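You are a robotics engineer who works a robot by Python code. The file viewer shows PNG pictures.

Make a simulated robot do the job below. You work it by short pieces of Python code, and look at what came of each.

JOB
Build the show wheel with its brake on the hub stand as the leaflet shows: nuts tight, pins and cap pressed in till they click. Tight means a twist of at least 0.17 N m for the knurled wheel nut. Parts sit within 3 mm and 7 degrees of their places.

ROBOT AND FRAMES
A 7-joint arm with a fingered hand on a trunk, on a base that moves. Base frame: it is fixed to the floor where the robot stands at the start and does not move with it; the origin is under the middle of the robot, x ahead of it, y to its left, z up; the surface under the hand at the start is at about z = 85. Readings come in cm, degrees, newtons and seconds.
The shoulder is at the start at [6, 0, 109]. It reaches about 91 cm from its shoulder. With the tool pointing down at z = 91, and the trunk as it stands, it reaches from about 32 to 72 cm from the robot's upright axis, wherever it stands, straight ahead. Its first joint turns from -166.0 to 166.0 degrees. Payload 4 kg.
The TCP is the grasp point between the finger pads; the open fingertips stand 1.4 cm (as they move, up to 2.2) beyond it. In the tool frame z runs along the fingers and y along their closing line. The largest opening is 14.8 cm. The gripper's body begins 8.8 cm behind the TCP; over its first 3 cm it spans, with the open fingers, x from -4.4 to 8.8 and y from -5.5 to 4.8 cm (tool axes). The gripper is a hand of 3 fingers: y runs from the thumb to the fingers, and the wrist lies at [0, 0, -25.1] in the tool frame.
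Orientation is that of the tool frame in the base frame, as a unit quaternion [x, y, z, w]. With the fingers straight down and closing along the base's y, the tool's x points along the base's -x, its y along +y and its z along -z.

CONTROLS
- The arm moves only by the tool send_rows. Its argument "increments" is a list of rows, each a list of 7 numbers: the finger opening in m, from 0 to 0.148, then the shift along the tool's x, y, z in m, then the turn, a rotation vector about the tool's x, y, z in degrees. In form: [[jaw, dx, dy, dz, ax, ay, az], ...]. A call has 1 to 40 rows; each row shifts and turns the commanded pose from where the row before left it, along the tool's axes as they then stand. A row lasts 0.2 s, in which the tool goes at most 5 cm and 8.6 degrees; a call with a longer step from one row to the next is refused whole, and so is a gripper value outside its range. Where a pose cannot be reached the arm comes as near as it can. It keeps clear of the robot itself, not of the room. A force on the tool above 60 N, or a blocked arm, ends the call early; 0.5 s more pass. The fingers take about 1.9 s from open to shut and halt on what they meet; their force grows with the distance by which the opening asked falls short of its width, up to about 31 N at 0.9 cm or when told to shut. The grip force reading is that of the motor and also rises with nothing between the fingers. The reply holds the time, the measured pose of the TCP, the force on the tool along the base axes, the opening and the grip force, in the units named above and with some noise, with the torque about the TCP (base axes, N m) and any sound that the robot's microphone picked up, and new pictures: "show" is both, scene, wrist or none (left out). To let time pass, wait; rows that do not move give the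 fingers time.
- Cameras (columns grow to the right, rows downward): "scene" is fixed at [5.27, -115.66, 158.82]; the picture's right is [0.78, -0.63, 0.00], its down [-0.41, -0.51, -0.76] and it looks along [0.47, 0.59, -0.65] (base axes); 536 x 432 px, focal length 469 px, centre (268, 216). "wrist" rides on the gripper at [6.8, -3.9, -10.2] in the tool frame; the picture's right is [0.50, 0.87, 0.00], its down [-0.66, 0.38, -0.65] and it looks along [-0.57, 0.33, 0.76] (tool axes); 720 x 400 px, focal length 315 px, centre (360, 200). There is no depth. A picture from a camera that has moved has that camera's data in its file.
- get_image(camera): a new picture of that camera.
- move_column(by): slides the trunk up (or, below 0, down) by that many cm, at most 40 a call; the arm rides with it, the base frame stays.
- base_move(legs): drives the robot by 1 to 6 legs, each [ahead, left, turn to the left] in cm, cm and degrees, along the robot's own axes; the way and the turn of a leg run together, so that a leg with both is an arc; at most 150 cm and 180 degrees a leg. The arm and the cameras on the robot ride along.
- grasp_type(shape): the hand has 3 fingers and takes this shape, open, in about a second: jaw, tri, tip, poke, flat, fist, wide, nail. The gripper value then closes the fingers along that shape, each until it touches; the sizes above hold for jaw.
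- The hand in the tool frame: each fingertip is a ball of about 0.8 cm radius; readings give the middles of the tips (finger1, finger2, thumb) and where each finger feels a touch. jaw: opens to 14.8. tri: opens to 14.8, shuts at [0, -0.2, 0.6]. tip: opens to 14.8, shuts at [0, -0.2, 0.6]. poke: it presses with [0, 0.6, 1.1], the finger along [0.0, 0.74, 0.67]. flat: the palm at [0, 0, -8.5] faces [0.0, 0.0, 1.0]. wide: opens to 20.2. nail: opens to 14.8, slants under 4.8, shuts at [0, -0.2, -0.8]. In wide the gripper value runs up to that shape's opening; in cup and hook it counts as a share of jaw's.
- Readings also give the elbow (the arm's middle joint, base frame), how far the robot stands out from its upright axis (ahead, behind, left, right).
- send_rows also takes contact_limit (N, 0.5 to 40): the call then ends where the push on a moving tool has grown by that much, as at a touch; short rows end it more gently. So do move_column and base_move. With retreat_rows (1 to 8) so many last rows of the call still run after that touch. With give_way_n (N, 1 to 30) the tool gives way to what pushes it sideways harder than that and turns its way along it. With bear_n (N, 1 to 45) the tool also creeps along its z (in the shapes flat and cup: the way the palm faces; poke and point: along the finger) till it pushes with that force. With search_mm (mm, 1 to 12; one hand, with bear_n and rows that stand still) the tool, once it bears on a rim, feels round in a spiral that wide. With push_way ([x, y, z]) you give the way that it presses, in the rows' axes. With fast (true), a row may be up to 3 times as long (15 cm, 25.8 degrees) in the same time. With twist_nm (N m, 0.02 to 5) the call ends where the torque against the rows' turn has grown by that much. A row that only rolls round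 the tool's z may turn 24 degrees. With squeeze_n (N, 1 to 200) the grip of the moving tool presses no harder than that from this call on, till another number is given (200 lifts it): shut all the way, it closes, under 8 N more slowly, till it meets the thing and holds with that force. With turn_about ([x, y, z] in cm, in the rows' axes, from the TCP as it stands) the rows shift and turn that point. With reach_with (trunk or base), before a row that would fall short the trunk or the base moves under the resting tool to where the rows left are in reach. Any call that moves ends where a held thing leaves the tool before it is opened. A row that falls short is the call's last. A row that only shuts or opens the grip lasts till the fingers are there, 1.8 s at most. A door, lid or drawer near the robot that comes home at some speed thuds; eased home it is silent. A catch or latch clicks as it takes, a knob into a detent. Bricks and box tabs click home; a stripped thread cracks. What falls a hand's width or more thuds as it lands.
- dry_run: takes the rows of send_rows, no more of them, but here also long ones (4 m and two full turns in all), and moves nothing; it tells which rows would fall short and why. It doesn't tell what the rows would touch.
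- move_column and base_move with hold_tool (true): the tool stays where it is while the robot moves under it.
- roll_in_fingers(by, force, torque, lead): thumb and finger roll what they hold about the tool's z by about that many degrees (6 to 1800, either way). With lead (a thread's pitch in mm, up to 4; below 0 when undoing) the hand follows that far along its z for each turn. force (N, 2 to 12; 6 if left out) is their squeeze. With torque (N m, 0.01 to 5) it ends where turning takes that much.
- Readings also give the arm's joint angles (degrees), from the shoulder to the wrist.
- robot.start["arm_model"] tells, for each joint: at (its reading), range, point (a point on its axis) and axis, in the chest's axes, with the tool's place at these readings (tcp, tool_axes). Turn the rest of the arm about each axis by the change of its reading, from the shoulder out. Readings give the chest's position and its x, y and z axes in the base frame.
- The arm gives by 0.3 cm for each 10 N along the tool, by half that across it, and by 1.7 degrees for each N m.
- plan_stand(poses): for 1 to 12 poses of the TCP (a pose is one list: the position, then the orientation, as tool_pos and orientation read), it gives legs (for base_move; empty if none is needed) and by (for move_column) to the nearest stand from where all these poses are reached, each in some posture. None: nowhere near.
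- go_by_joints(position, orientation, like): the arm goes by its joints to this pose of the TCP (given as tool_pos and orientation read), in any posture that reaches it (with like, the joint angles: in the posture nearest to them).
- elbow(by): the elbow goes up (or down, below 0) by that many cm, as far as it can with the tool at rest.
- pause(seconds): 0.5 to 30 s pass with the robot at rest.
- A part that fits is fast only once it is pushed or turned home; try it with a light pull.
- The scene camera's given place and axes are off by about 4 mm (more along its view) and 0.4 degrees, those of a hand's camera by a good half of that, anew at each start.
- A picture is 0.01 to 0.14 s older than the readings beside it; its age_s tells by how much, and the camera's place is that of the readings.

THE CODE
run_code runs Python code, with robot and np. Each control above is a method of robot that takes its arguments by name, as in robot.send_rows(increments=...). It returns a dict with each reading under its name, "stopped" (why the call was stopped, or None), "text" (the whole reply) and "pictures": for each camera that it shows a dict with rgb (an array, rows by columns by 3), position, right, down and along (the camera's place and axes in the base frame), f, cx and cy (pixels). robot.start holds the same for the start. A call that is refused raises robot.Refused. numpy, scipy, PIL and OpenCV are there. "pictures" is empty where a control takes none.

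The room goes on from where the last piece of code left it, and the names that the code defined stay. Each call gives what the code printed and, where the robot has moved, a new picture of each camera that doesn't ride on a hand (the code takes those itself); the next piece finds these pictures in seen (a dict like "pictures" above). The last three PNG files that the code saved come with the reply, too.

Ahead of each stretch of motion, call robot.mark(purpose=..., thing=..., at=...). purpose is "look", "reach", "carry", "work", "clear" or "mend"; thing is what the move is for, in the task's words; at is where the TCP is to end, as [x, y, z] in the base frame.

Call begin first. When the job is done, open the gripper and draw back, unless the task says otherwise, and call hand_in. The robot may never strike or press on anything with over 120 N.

Request:
begin()

```text
The code runs in /workdir/runs/start0.
t: 0.0
tool_pos: [30.99, -24.7, 120.2]
orientation: [0.0, 1.0, 0.0, 0.001]
wrist_force: [0.0, -0.6, 0.0]
wrist_torque: [0.01, -0.01, 0.0]
gripper_width: 14.8
finger_force: 0.1
shape: jaw
fingertips: [[7.13, 4.07, 0.63], [-7.05, 4.16, 0.57], [0.0, -8.16, 0.62]]
joint angles: [-33.8, -6.7, -71.9, 93.9, -6.3, 88.1, -127.7]
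elbow: [5.55, -4.45, 142.63]
trunk travel left (down, up): [-52.5, 6.5]
robot x, y, heading: [0.0, 0.49, 0.1]
stands out: [39.3, 28.5, 30.5, 33.7]
chest position: [0.09, 0.03, 108.98]
chest axes: [[1.0, 0.0, 0.0], [0.0, 1.0, 0.0], [0.0, 0.0, 1.0]]
at 0 s; pictures: scene
```

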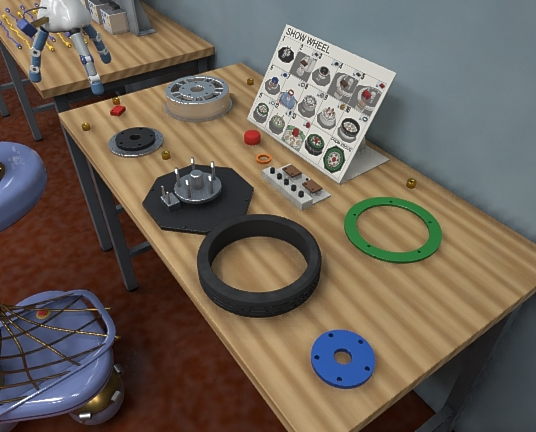

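```python
import numpy as np, cv2, json
from PIL import Image
print({k:(v if k!='pictures' else list(v.keys())) for k,v in robot.start.items() if k!='text'})
s=robot.get_image(camera='scene'); w=robot.get_image(camera='wrist')
print(s['text']); print(w['text'])
S=s['pictures']['scene']; W=w['pictures']['wrist']
print({k:v for k,v in S.items() if k!='rgb'});print({k:v for k,v in W.items() if k!='rgb'})
Image.fromarray(S['rgb']).resize((1608,1296),Image.LANCZOS).save('s.png')
Image.fromarray(W['rgb']).resize((1440,800),Image.LANCZOS).save('w.png')
```

```text
{'stopped': None, 't': 0.0, 'tool_pos': [30.99, -24.7, 120.2], 'orientation': [0.0, 1.0, 0.0, 0.001], 'wrist_force': [0.0, -0.6, 0.0], 'wrist_torque': [0.01, -0.01, 0.0], 'gripper_width': 14.8, 'finger_force': 0.1, 'shape': 'jaw', 'fingertips': [[7.13, 4.07, 0.63], [-7.05, 4.16, 0.57], [0.0, -8.16, 0.62]], 'joint angles': [-33.8, -6.7, -71.9, 93.9, -6.3, 88.1, -127.7], 'elbow': [5.55, -4.45, 142.63], 'trunk travel left (down, up)': [-52.5, 6.5], 'robot x, y, heading': [0.0, 0.49, 0.1], 'stands out': [39.3, 28.5, 30.5, 33.7], 'chest position': [0.09, 0.03, 108.98], 'chest axes': [[1.0, 0.0, 0.0], [0.0, 1.0, 0.0], [0.0, 0.0, 1.0]], 'pictures': ['scene', 'wrist'], 'arm_model': {'at': [-33.84, -6.67, -71.85, 93.95, -6.33, 88.14, -127.69], 'range': [[-164.0, 164.0], [-84.0, 118.0], [-147.0, 147.0], [2.0, 147.0], [-164.0, 164.0], [-115.0, 115.0], [-172.0, 172.0]], 'point': [[6.0, 0.0, -16.17], [6.0, 0.0, 0.02], [5.03, -0.65, 10.05], [5.63, -4.43, 33.58], [13.66, -11.15, 36.88], [31.05, -24.58, 36.16], [31.05, -24.58, 29.16]], 'axis': [[0.0, 0.0, -1.0], [-0.5569, 0.8306, 0.0], [-0.0964, -0.0647, 0.9932], [0.6105, 0.7843, 0.1103], [0.7909, -0.6111, -0.0323], [0.6114, 0.7913, 0.0001], [0.0001, 0.0, -1.0]], 'slides': [False, False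, False, False, False, False, False], 'tcp': [31.05, -24.58, 11.1], 'tool_axes': [[-1.0, 0.0, -0.0001], [0.0, 1.0, 0.0], [0.0001, 0.0, -1.0]]}}
taken
taken
{'position': array([   5.27, -115.66,  158.82]), 'right': array([ 0.7805, -0.6252,  0.    ]), 'down': array([-0.4075, -0.5087, -0.7584]), 'along': array([ 0.4742,  0.5919, -0.6518]), 'f': 469.1, 'cx': 268.0, 'cy': 216.0, 'age_s': 0.042}
{'position': array([ 24.14, -28.6 , 130.18]), 'right': array([-0.4999,  0.8661,  0.    ]), 'down': array([0.655 , 0.3781, 0.6542]), 'along': array([ 0.5666,  0.327 , -0.7564]), 'f': 314.8, 'cx': 360.0, 'cy': 200.0, 'age_s': 0.046}
at 0 s; pictures: s.png, w.png
```

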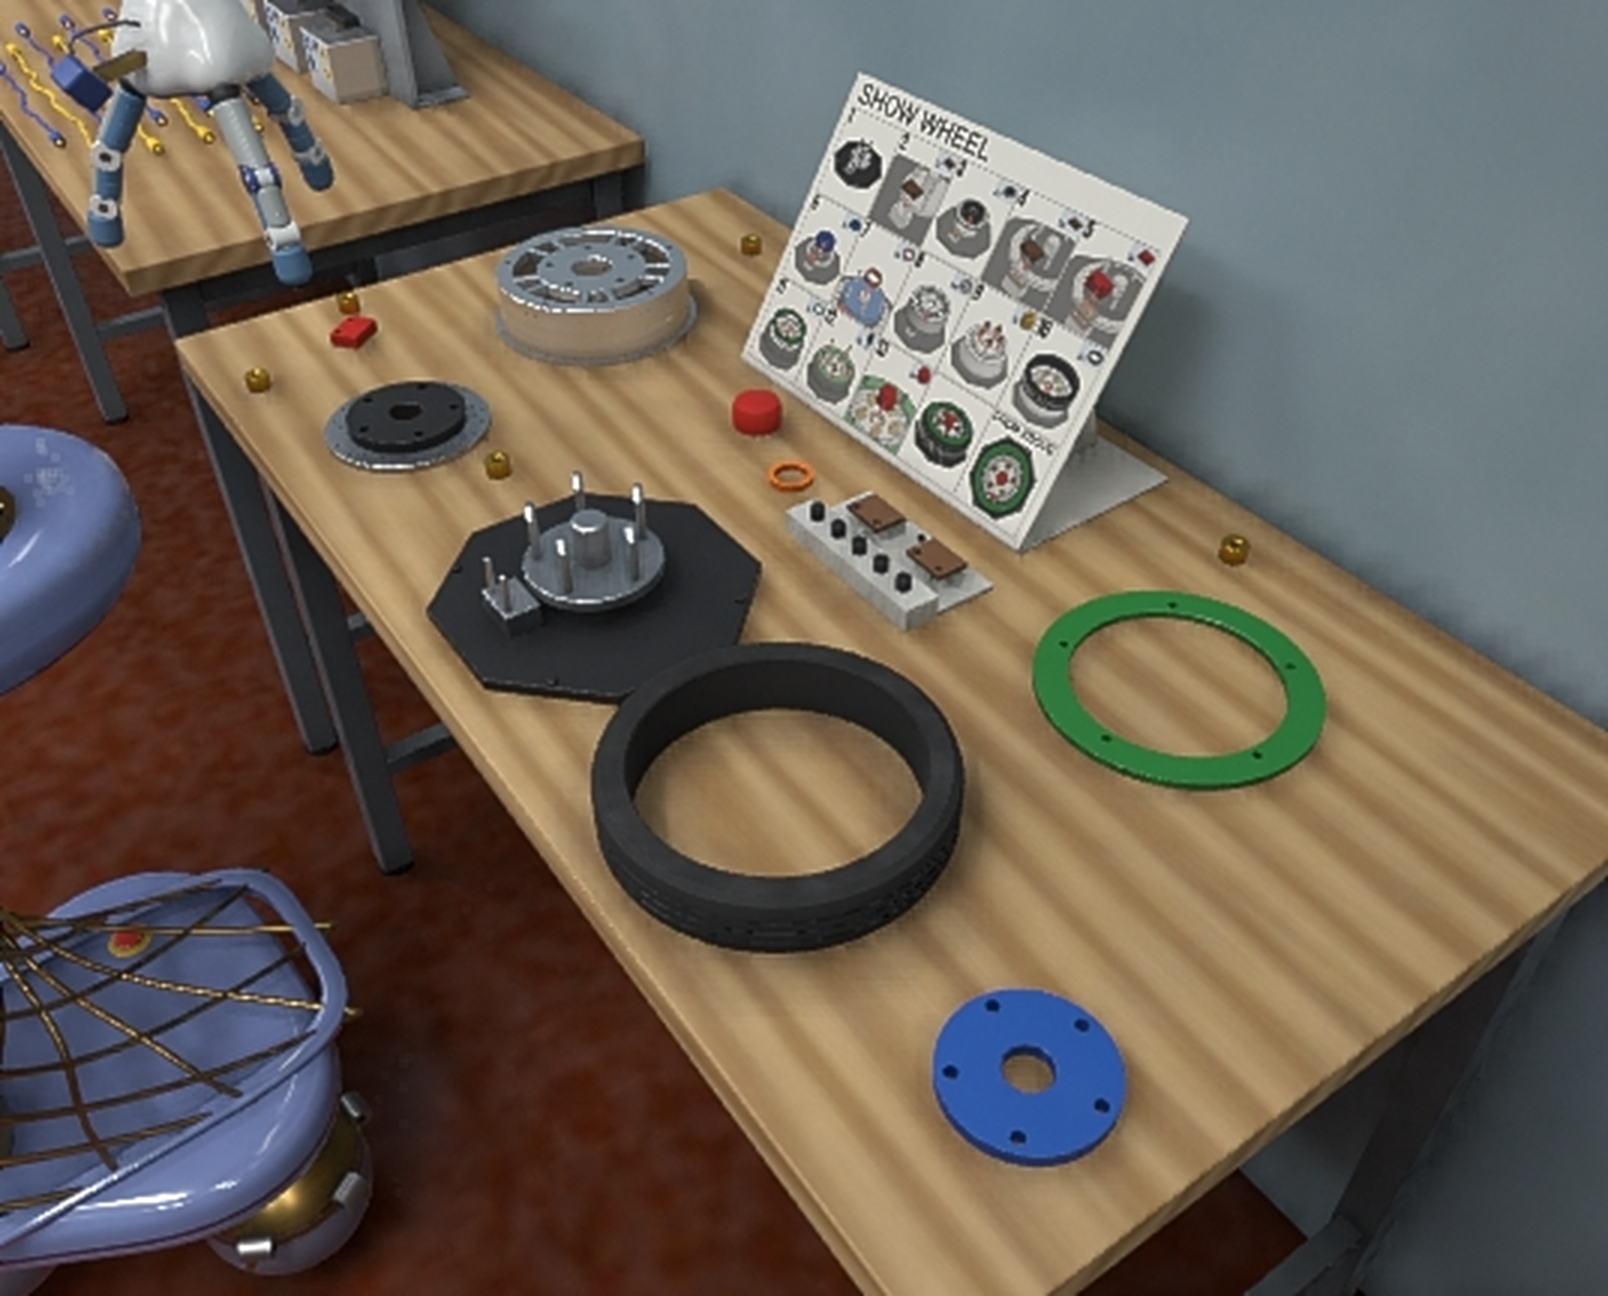

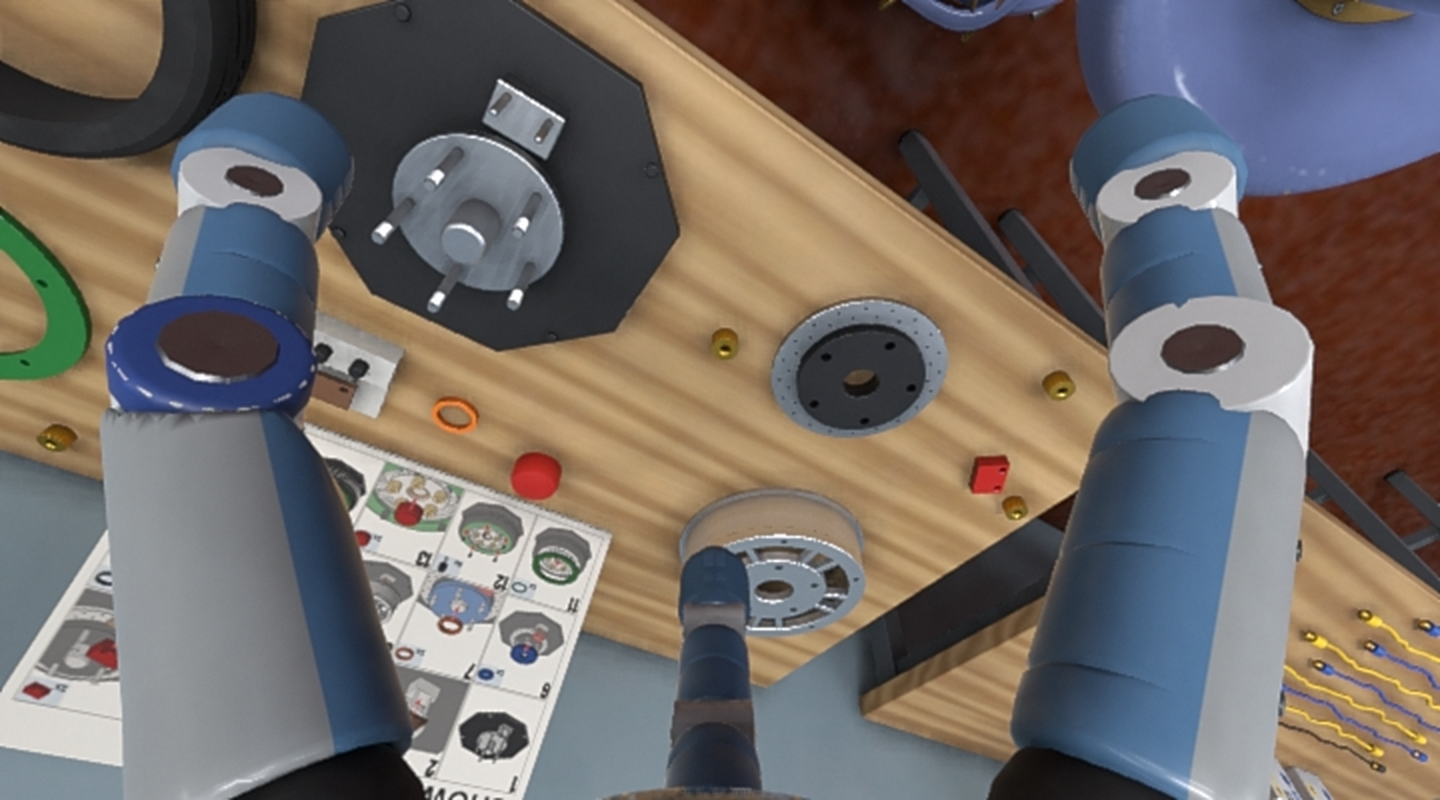

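```python
from scipy.spatial.transform import Rotation as Rot
def grab(cam,n=8):
    ims=[];
    for i in range(n):
        p=robot.get_image(camera=cam)['pictures'][cam]; ims.append(p['rgb'].astype(np.float32))
    p=dict(p); p['rgb']=np.clip(np.mean(ims,0),0,255).astype(np.uint8); p['f32']=np.mean(ims,0)
    return p
def ray(P,u,v):
    d=P['along']+P['right']*(u-P['cx'])/P['f']+P['down']*(v-P['cy'])/P['f']
    return d/np.linalg.norm(d)
def onz(P,u,v,z):
    d=ray(P,u,v); return P['position']+d*(z-P['position'][2])/d[2]
def proj(P,X):
    X=np.asarray(X,float)-P['position']
    z=X@P['along']; return np.stack([P['cx']+P['f']*(X@P['right'])/z,P['cy']+P['f']*(X@P['down'])/z],-1)
def tri(obs):
    A=np.zeros((3,3));b=np.zeros(3)
    for P,u,v in obs:
        d=ray(P,u,v);M=np.eye(3)-np.outer(d,d);A+=M;b+=M@P['position']
    X=np.linalg.solve(A,b)
    return X,[np.round(proj(P,X)-[u,v],1).tolist() for P,u,v in obs]
def crop(P,x0,y0,x1,y1,k,name,grid=0,gamma=1.0):
    im=P['rgb'][y0:y1,x0:x1]
    if gamma!=1: im=(255*(im/255.)**gamma).astype(np.uint8)
    im=cv2.resize(im,None,fx=k,fy=k,interpolation=cv2.INTER_CUBIC)
    if grid:
        for x in range((x0//grid+1)*grid,x1,grid):
            X=int((x-x0+.5)*k); cv2.line(im,(X,0),(X,10),(255,255,0),1); cv2.putText(im,str(x),(X-12,22),0,0.4,(255,255,0),1)
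        for y in range((y0//grid+1)*grid,y1,grid):
            Y=int((y-y0+.5)*k); cv2.line(im,(0,Y),(10,Y),(255,255,0),1); cv2.putText(im,str(y),(12,Y+4),0,0.4,(255,255,0),1)
    if name: Image.fromarray(im).save(name)
    return im
S0=grab('scene',16); W0=grab('wrist',16)
print(robot.get_image(camera='scene').keys())
src=np.float32([[858,72],[1187,219],[1022,548],[742,355]])/3-1/3
dst=np.float32([[0,0],[1500,0],[1500,1100],[0,1100]])
H=cv2.getPerspectiveTransform(src,dst)
Image.fromarray(cv2.warpPerspective(S0['rgb'],H,(1500,1100),flags=cv2.INTER_LANCZOS4)).save('leaf_s.png')
Image.fromarray(crop(W0,0,200,320,400,5,None)[::-1,::-1]).save('leaf_w.png')
```

```text
dict_keys(['stopped', 'text', 'taken', 'pictures'])
at 0 s; pictures: leaf_s.png, leaf_w.png
```

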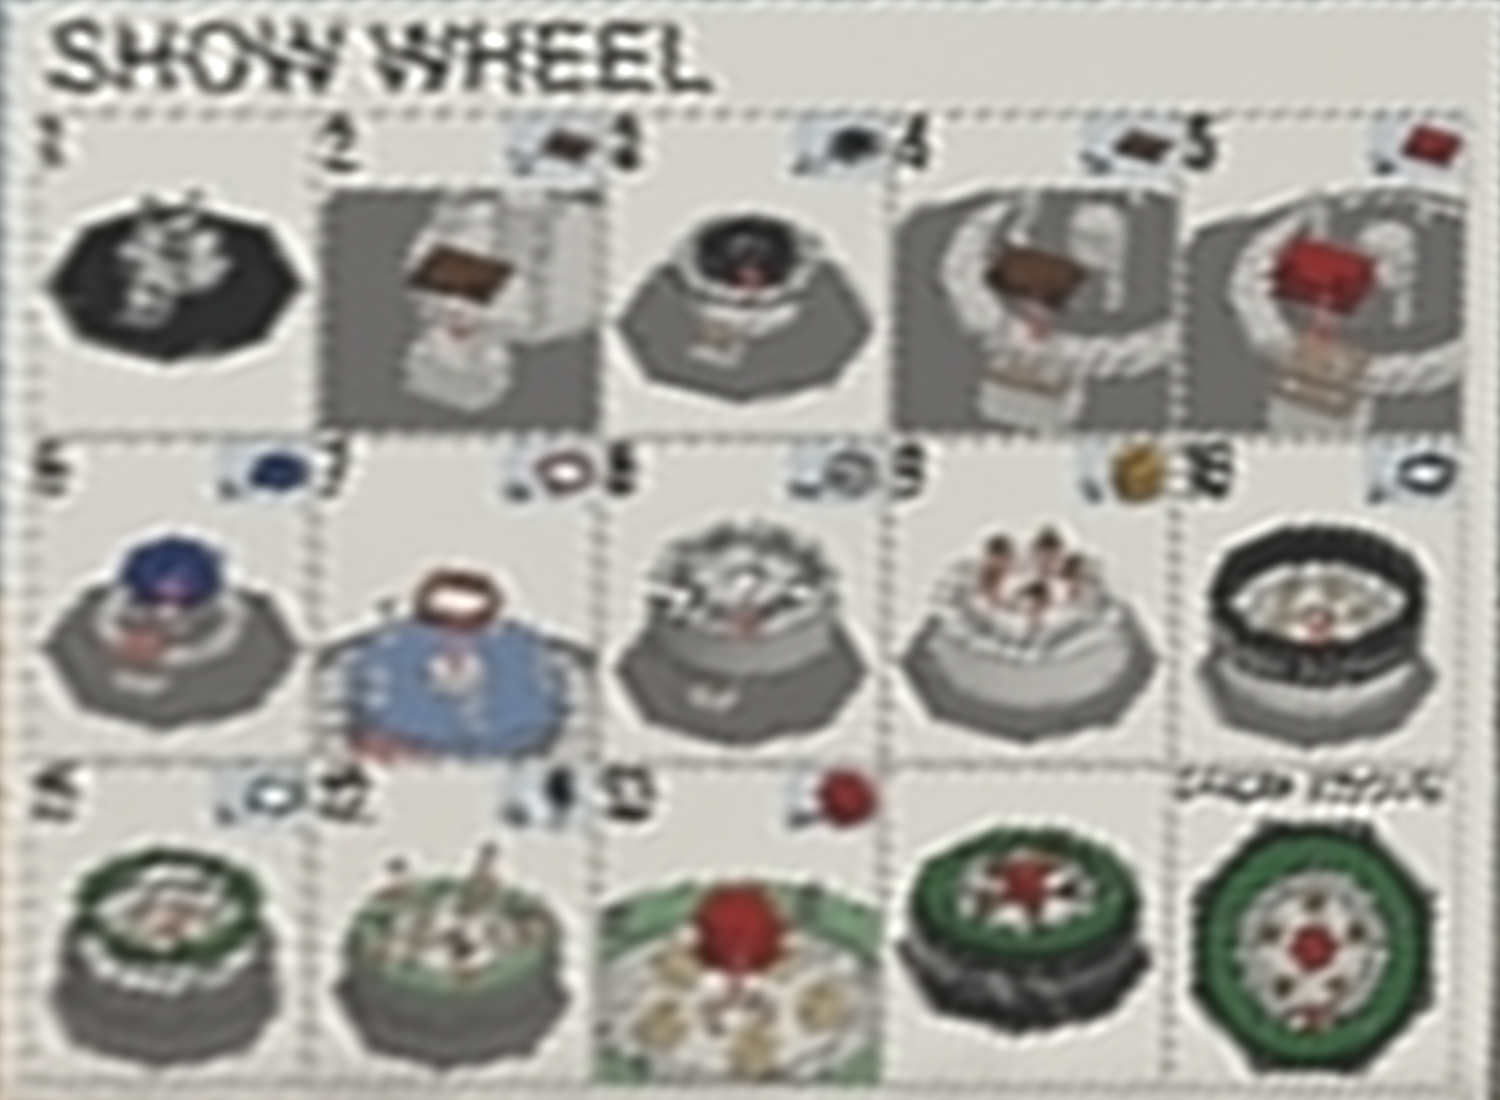

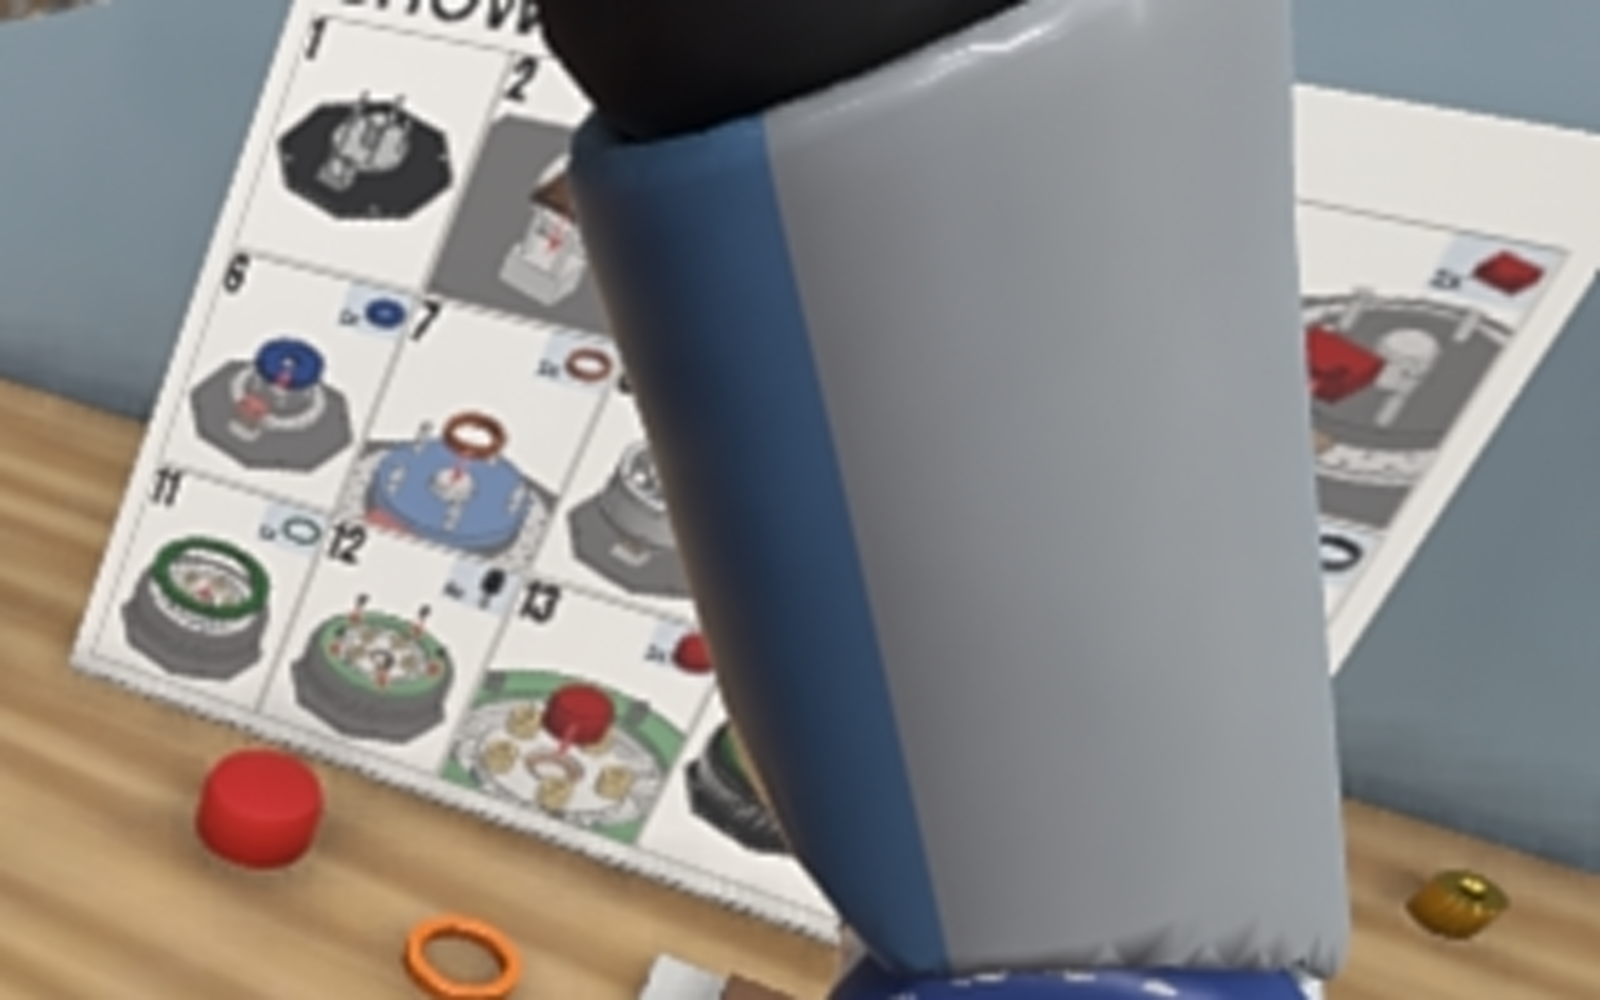

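```python
def ortho(P,x0,x1,y0,y1,z,k,name=None,grid=5,gamma=1.0):
    # image: up=+x, left=+y
    h=int((x1-x0)*k); w=int((y1-y0)*k)
    xs=x1-(np.arange(h)+.5)/k; ys=y1-(np.arange(w)+.5)/k
    X=np.stack([np.repeat(xs[:,None],w,1),np.repeat(ys[None,:],h,0),np.full((h,w),z)],-1)
    uv=proj(P,X).astype(np.float32)
    src=P['rgb']
    if gamma!=1: src=(255*(src/255.)**gamma).astype(np.uint8)
    im=cv2.remap(src,uv[...,0]-OFF,uv[...,1]-OFF,cv2.INTER_CUBIC)
    if grid:
        for x in np.arange(np.ceil(x0/grid)*grid,x1,grid):
            Y=int((x1-x)*k); cv2.putText(im,'%g'%x,(2,Y+4),0,0.4,(255,255,0),1)
            for y in np.arange(np.ceil(y0/grid)*grid,y1,grid):
                Xp=int((y1-y)*k); cv2.drawMarker(im,(Xp,Y),(0,255,255),cv2.MARKER_CROSS,5,1)
        for y in np.arange(np.ceil(y0/grid)*grid,y1,grid):
            Xp=int((y1-y)*k); cv2.putText(im,'%g'%y,(Xp-12,12),0,0.4,(255,255,0),1)
    if name: Image.fromarray(im).save(name)
    return im
OFF=0.5
ortho(S0,20,100,-105,35,85,11,'o_s.png'); ortho(W0,20,100,-105,35,85,11,'o_w.png')
crop(W0,170,0,350,190,7,'c.png',grid=10)
```

```text
at 0 s; pictures: o_s.png, o_w.png, c.png
```

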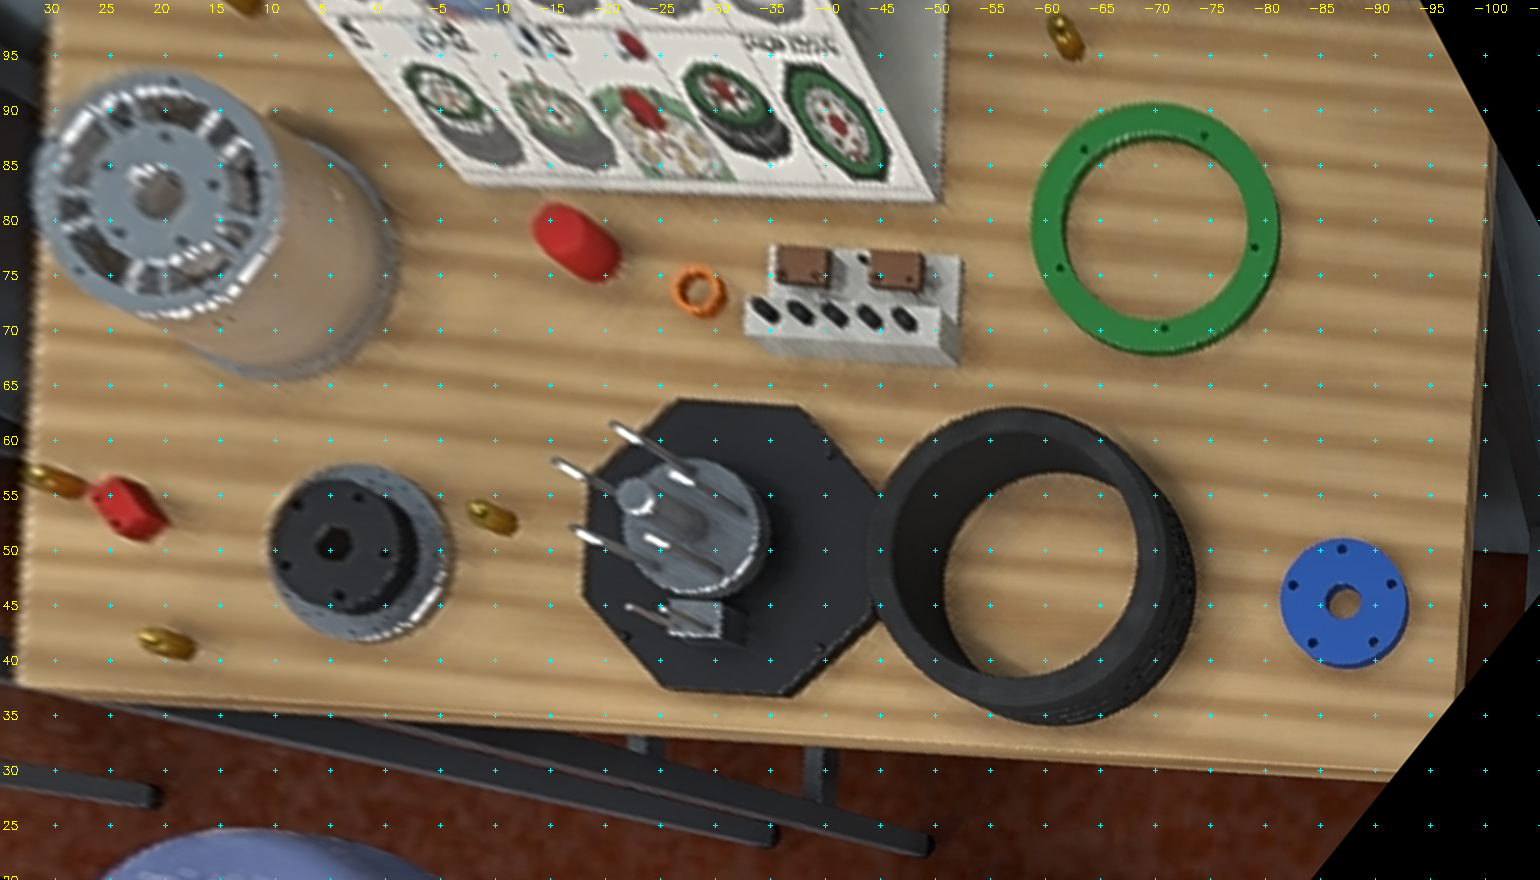

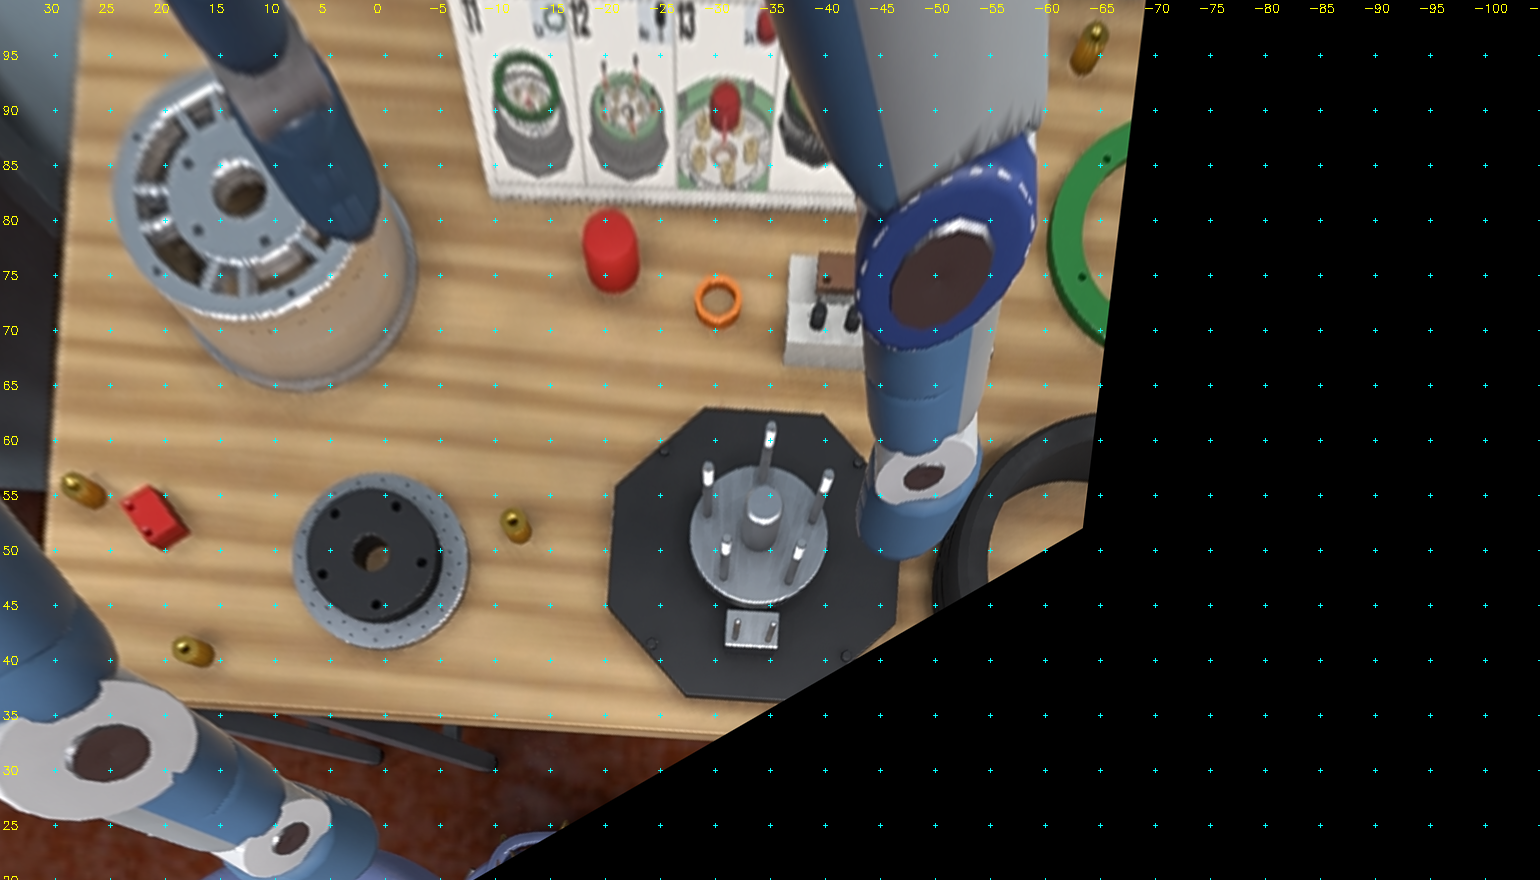

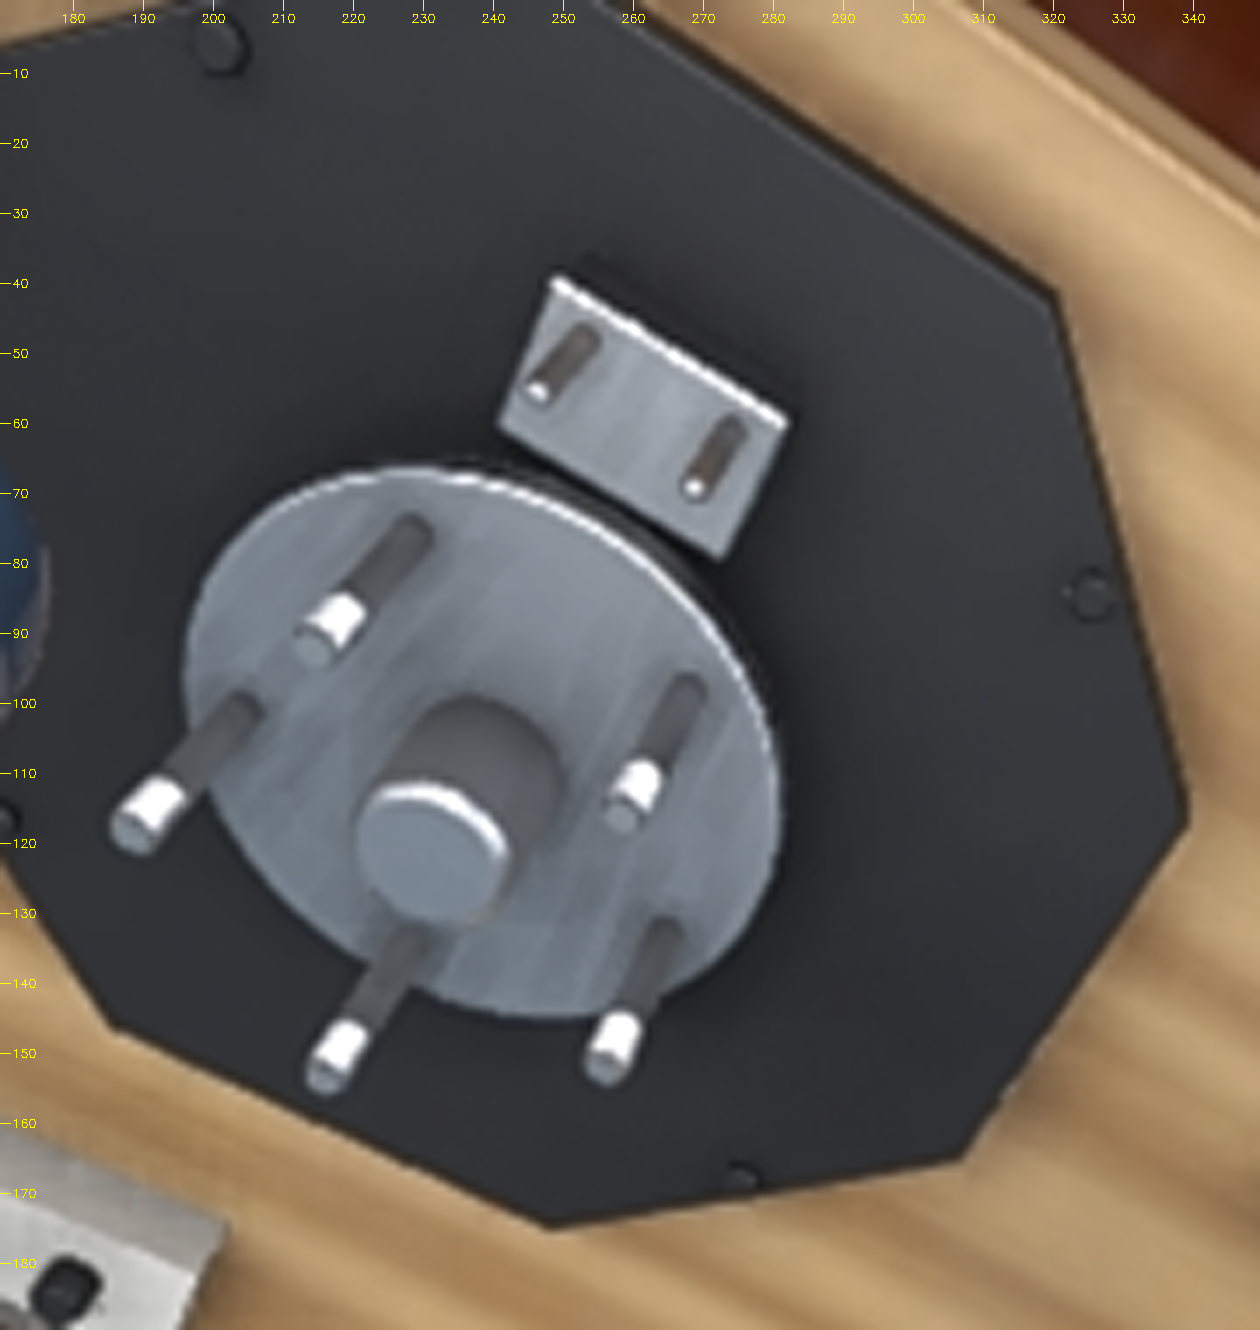

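```python
for i in range(4):
    r=robot.get_image(camera='wrist'); p=r['pictures']['wrist']; print(p['position'],p['along'],p['right'],r['taken'])
print([m for m in dir(robot) if not m.startswith('_')])
crop(S0,135,125,345,245,7,'c1.png',grid=10)
crop(S0,70,65,270,175,7,'c2.png',grid=10)
crop(W0,330,135,550,335,6,'c3.png',grid=10)
down=[0,1,0,0]
for p in ([94.5,-63.5,88],[98,8,88],[76,7.5,93],[79,-71.5,87],[45,-88,87],[74,-48,88],[54.8,26.3,88]):
    try: print(p,robot.plan_stand(poses=[p+down])['text'])
    except Exception as e: print(p,e)
```

```text
[ 24.14 -28.6  130.18] [ 0.5666  0.327  -0.7564] [-0.4999  0.8661  0.    ] 
[ 24.14 -28.6  130.18] [ 0.5666  0.327  -0.7564] [-0.4999  0.8661  0.    ] 
[ 24.14 -28.6  130.18] [ 0.5666  0.327  -0.7564] [-0.4999  0.8661  0.    ] 
[ 24.14 -28.6  130.18] [ 0.5666  0.327  -0.7564] [-0.4999  0.8661  0.    ] 
['Refused', 'start']
[94.5, -63.5, 88] legs: [[37.5, -52.5, 0.0], [0.0, 0.0, 15.0]]
by: -20.0
[98, 8, 88] legs: [[37.5, -7.5, 0.0], [0.0, 0.0, 15.0]]
by: -20.0
[76, 7.5, 93] legs: [[30.0, -7.5, 0.0]]
by: -20.0
[79, -71.5, 87] legs: [[30.0, -52.5, 0.0]]
by: -20.0
[45, -88, 87] legs: [[7.5, -45.0, 0.0]]
by: 0.0
[74, -48, 88] legs: [[30.0, -22.5, 0.0]]
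by: -20.0
[54.8, 26.3, 88] legs: [[0.0, 7.5, 0.0]]
by: 0.0
at 0 s; pictures: scene, c1.png, c2.png, c3.png
```

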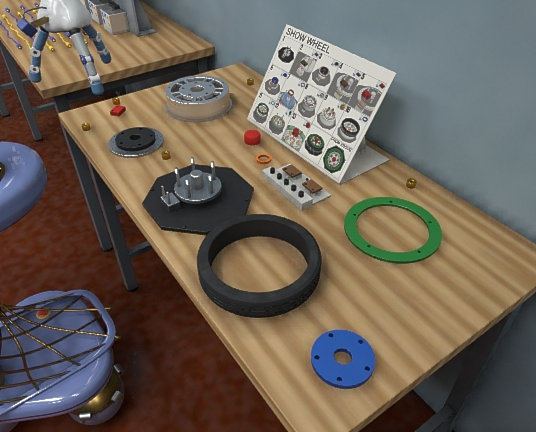

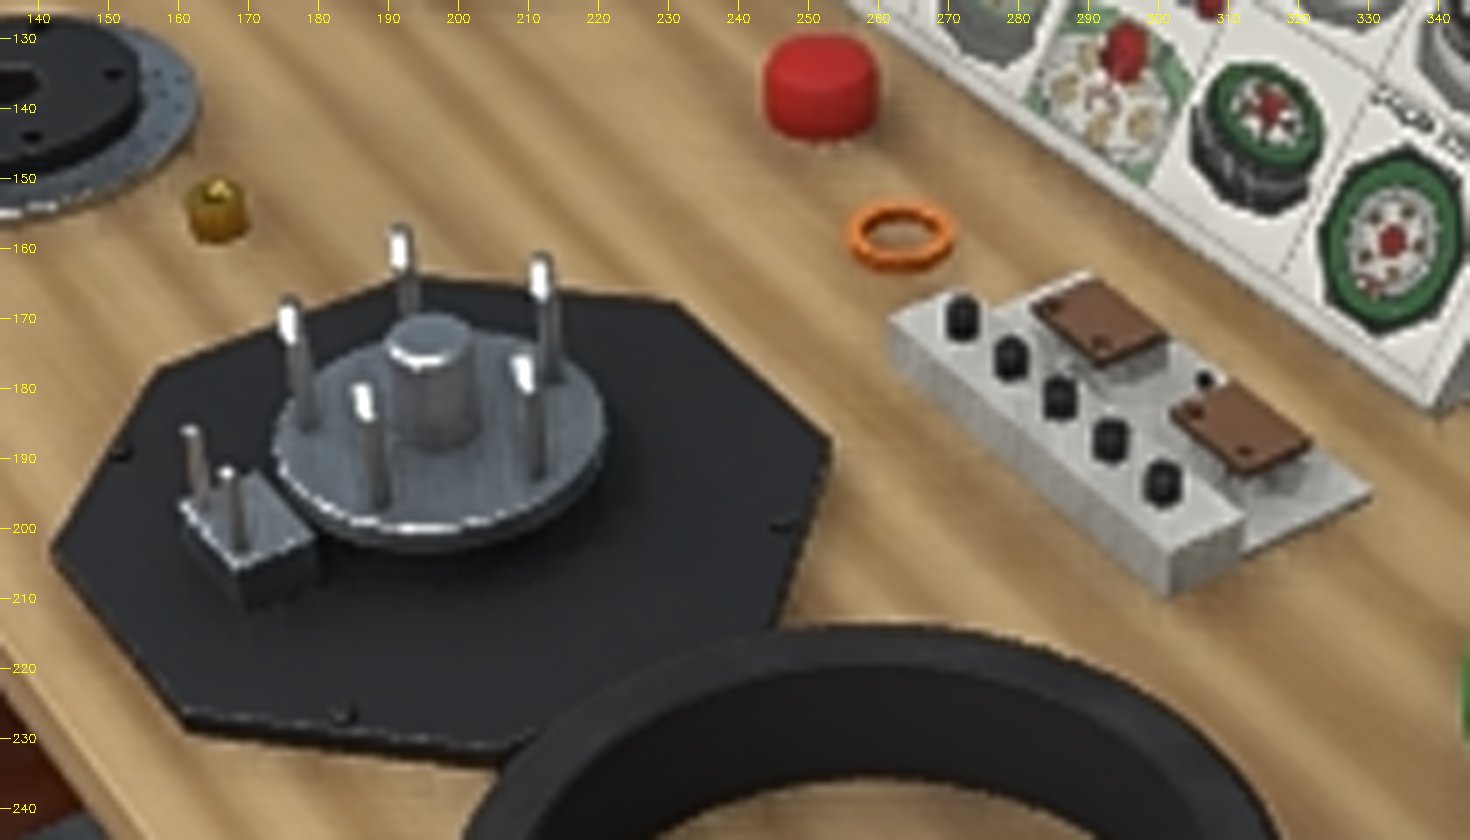

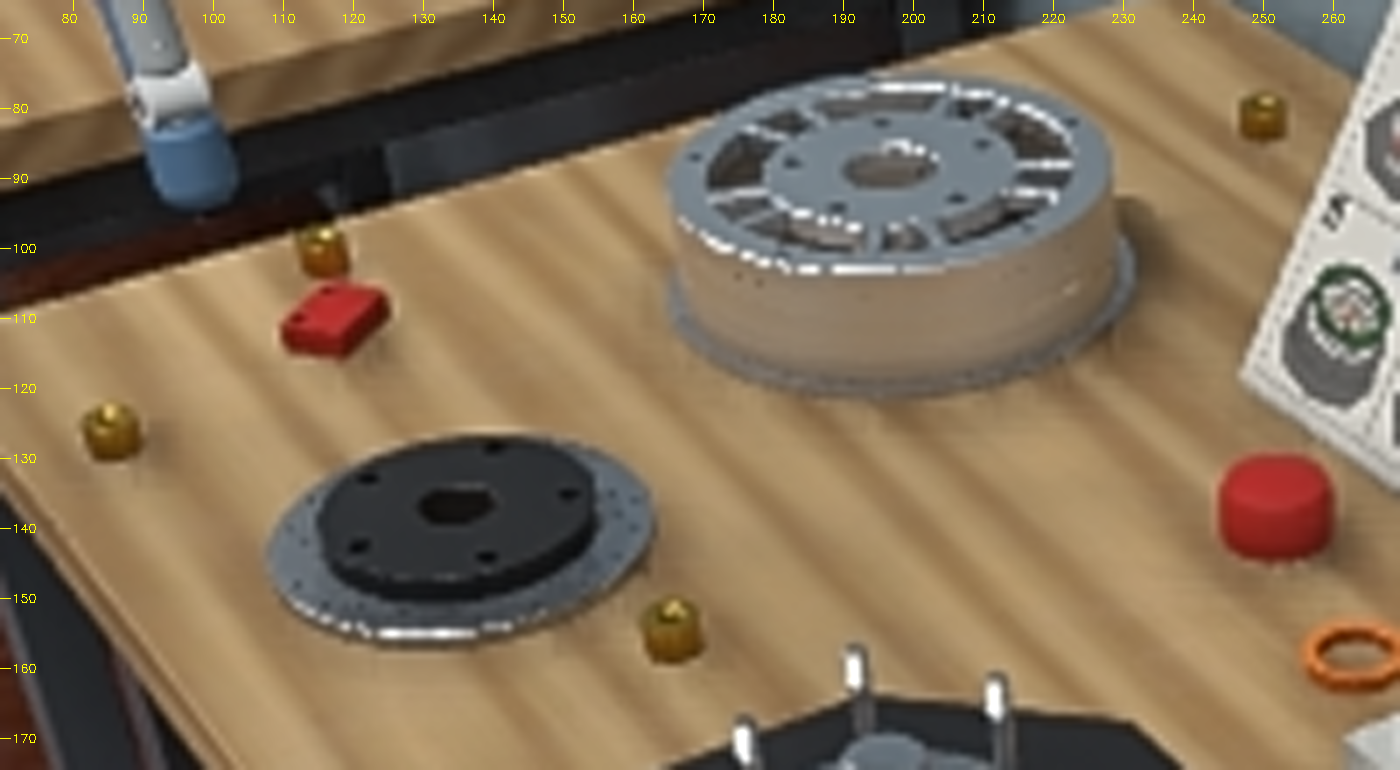

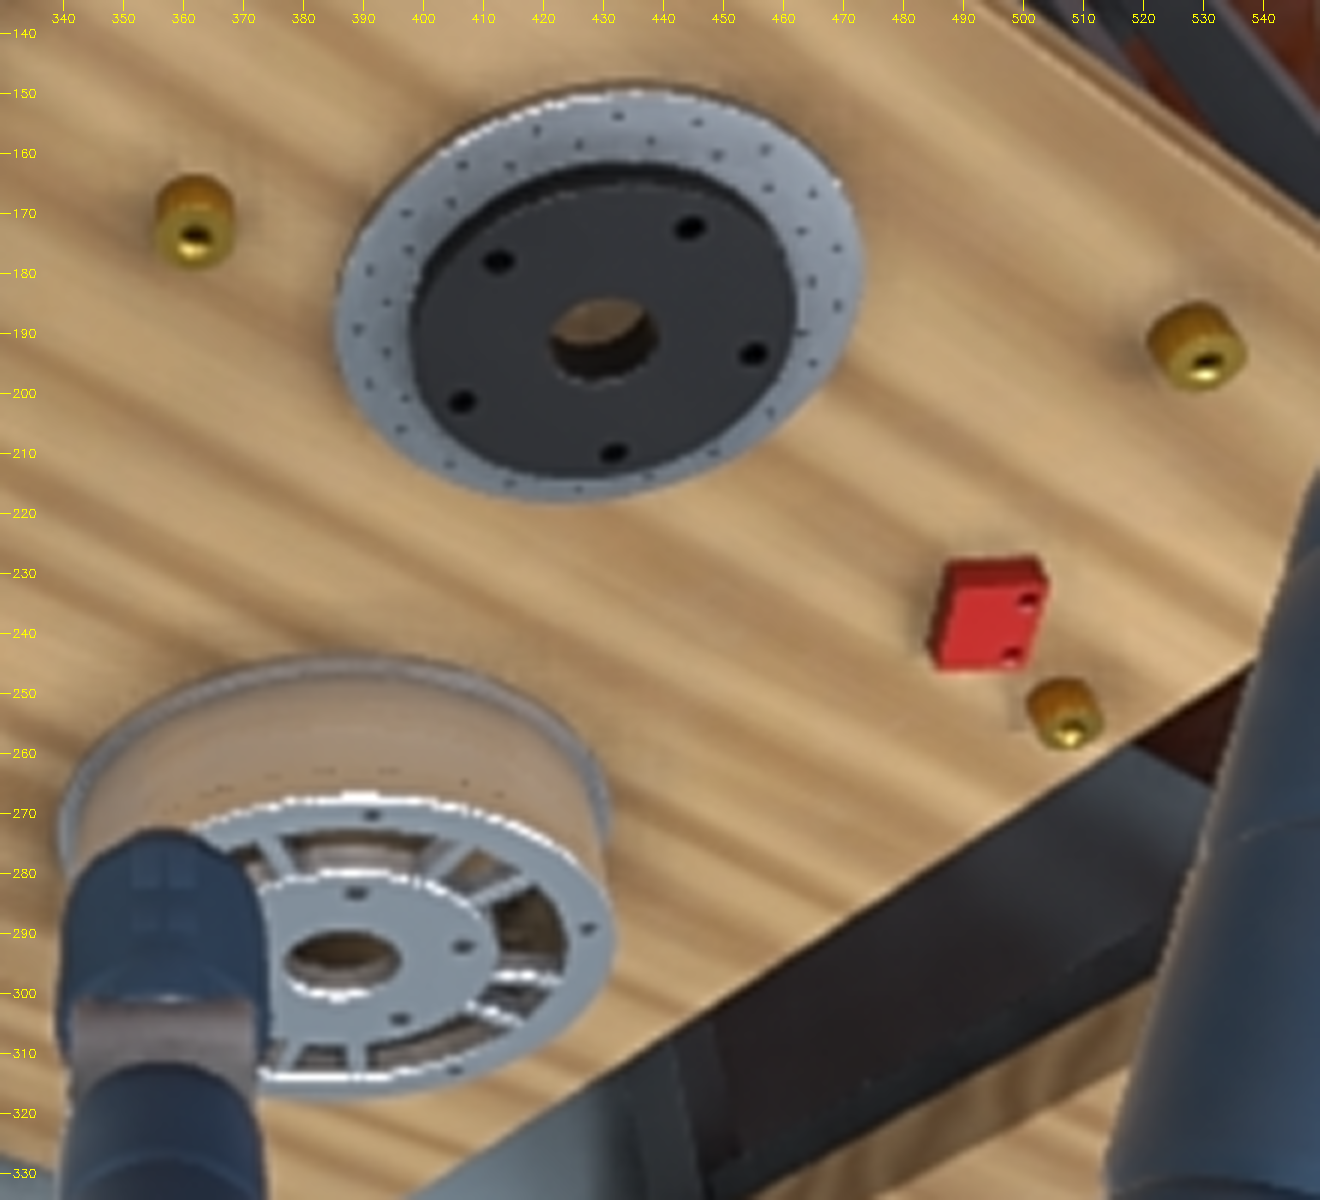

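```python
# pixel coords below are index coords (pixel centres at integers); OFF converts
def T2(pairs):
    return tri([(P,u+OFF,v+OFF) for P,u,v in pairs])
pairs={
'studA':((186.3,179.8),(214.3,92.0)),
'studB':((175.8,167.5),(258.3,115.8)),
'studC':((191.7,157.3),(256.0,152.0)),
'studD':((212.0,161.3),(216.0,153.2)),
'studE':((209.2,175.6),(188.7,118.6)),
'spig':((195.7,172.8),(230.8,122.2)),
'gpR':((166.8,191.6),(246.2,55.6)),
'gpL':((161.6,185.7),(268.6,69.5)),
'octL1':((141.7,202.5),(320.3,41.8)),
'octL2':((157.3,177.3),(339.3,116)),
'octL3':((191.5,164.3),(307,165)),
'oct4':((231.3,168),(248.5,175)),
'oct5':((253.3,187.8),(185.5,146.3)),
'dh1':((139.0,144.0),(412.5,178)),
'dh2':((120.8,142.6),(444.4,172.4)),
'dh3':((122.0,132.9),(455,193.5)),
'dh4':((140.0,128.4),(431.6,210)),
'dh5':((151,135.2),(406.4,201.5)),
'cal1':((112,110),(500.8,234.4)),
'cal2':((116.5,106.1),(498,243.5)),
'rh1':((189.3,94.3),(388.8,283.3)),
'rh2':((182.8,87.8),(406.4,292.2)),
'rh3':((195.6,82.1),(396.2,304.4)),
'rp1':((169,87.1),(427.4,289.3)),
'ring':((263.3,157.8),(227.3,207)),
}
for k,(a,b) in pairs.items():
    X,e=T2([(S0,*a),(W0,*b)]); print(k,np.round(X,2),e)
crop(S0,0,120,160,432,4,'c1.png',grid=20)
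crop(W0,400,0,720,200,4,'c2.png',grid=20)
```

```text
studA [ 45.09 -35.93  94.64] [[-0.4, 0.4], [-0.5, 1.1]]
studB [ 45.39 -30.58  94.93] [[-0.7, 0.8], [-0.9, 1.9]]
studC [ 50.61 -29.21  94.87] [[-0.7, 1.0], [-0.9, 2.1]]
studD [ 53.51 -33.74  94.82] [[-0.8, 1.1], [-0.9, 2.3]]
studE [ 50.09 -37.86  94.62] [[-0.4, 0.5], [-0.5, 1.2]]
spig [ 48.95 -33.43  93.38] [[-0.7, 0.8], [-0.8, 1.9]]
gpR [ 40.45 -34.28  92.38] [[-0.9, 0.7], [-1.1, 2.2]]
gpL [ 40.63 -31.54  92.39] [[-0.8, 0.7], [-1.0, 2.0]]
octL1 [ 36.46 -27.45  86.85] [[-1.1, 0.6], [-1.3, 2.1]]
octL2 [ 44.38 -20.62  86.81] [[-1.1, 0.9], [-1.3, 2.3]]
octL3 [ 54.59 -21.21  86.92] [[-0.4, 0.6], [-0.5, 1.1]]
oct4 [ 62.03 -29.01  86.53] [[-0.7, 1.1], [-0.8, 2.0]]
oct5 [ 61.45 -39.51  86.48] [[-0.7, 1.0], [-0.7, 1.7]]
dh1 [47.42 -5.11 88.18] [[-0.8, 0.7], [-0.9, 1.5]]
dh2 [43.75 -1.35 88.3 ] [[-0.7, 0.5], [-0.9, 1.2]]
dh3 [46.28  3.11 88.41] [[-0.6, 0.5], [-0.8, 1.2]]
dh4 [51.47  2.13 88.37] [[-0.7, 0.8], [-0.8, 1.5]]
dh5 [52.35 -2.8  88.02] [[-0.7, 0.9], [-0.8, 1.7]]
cal1 [49.93 17.99 88.27] [[-0.7, 0.7], [-0.8, 1.4]]
cal2 [52.2  19.67 88.16] [[-0.6, 0.7], [-0.7, 1.4]]
rh1 [70.74  5.36 91.73] [[-0.5, 1.5], [-0.4, 2.3]]
rh2 [71.49 10.47 91.8 ] [[-0.4, 1.4], [-0.3, 2.1]]
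rh3 [76.94 11.54 91.69] [[-0.4, 1.6], [-0.2, 2.3]]
rp1 [68.34 13.76 91.76] [[-0.5, 1.4], [-0.3, 2.1]]
ring [ 71.93 -30.22  86.14] [[-0.8, 1.5], [-0.8, 2.4]]
at 0 s; pictures: c1.png, c2.png
```

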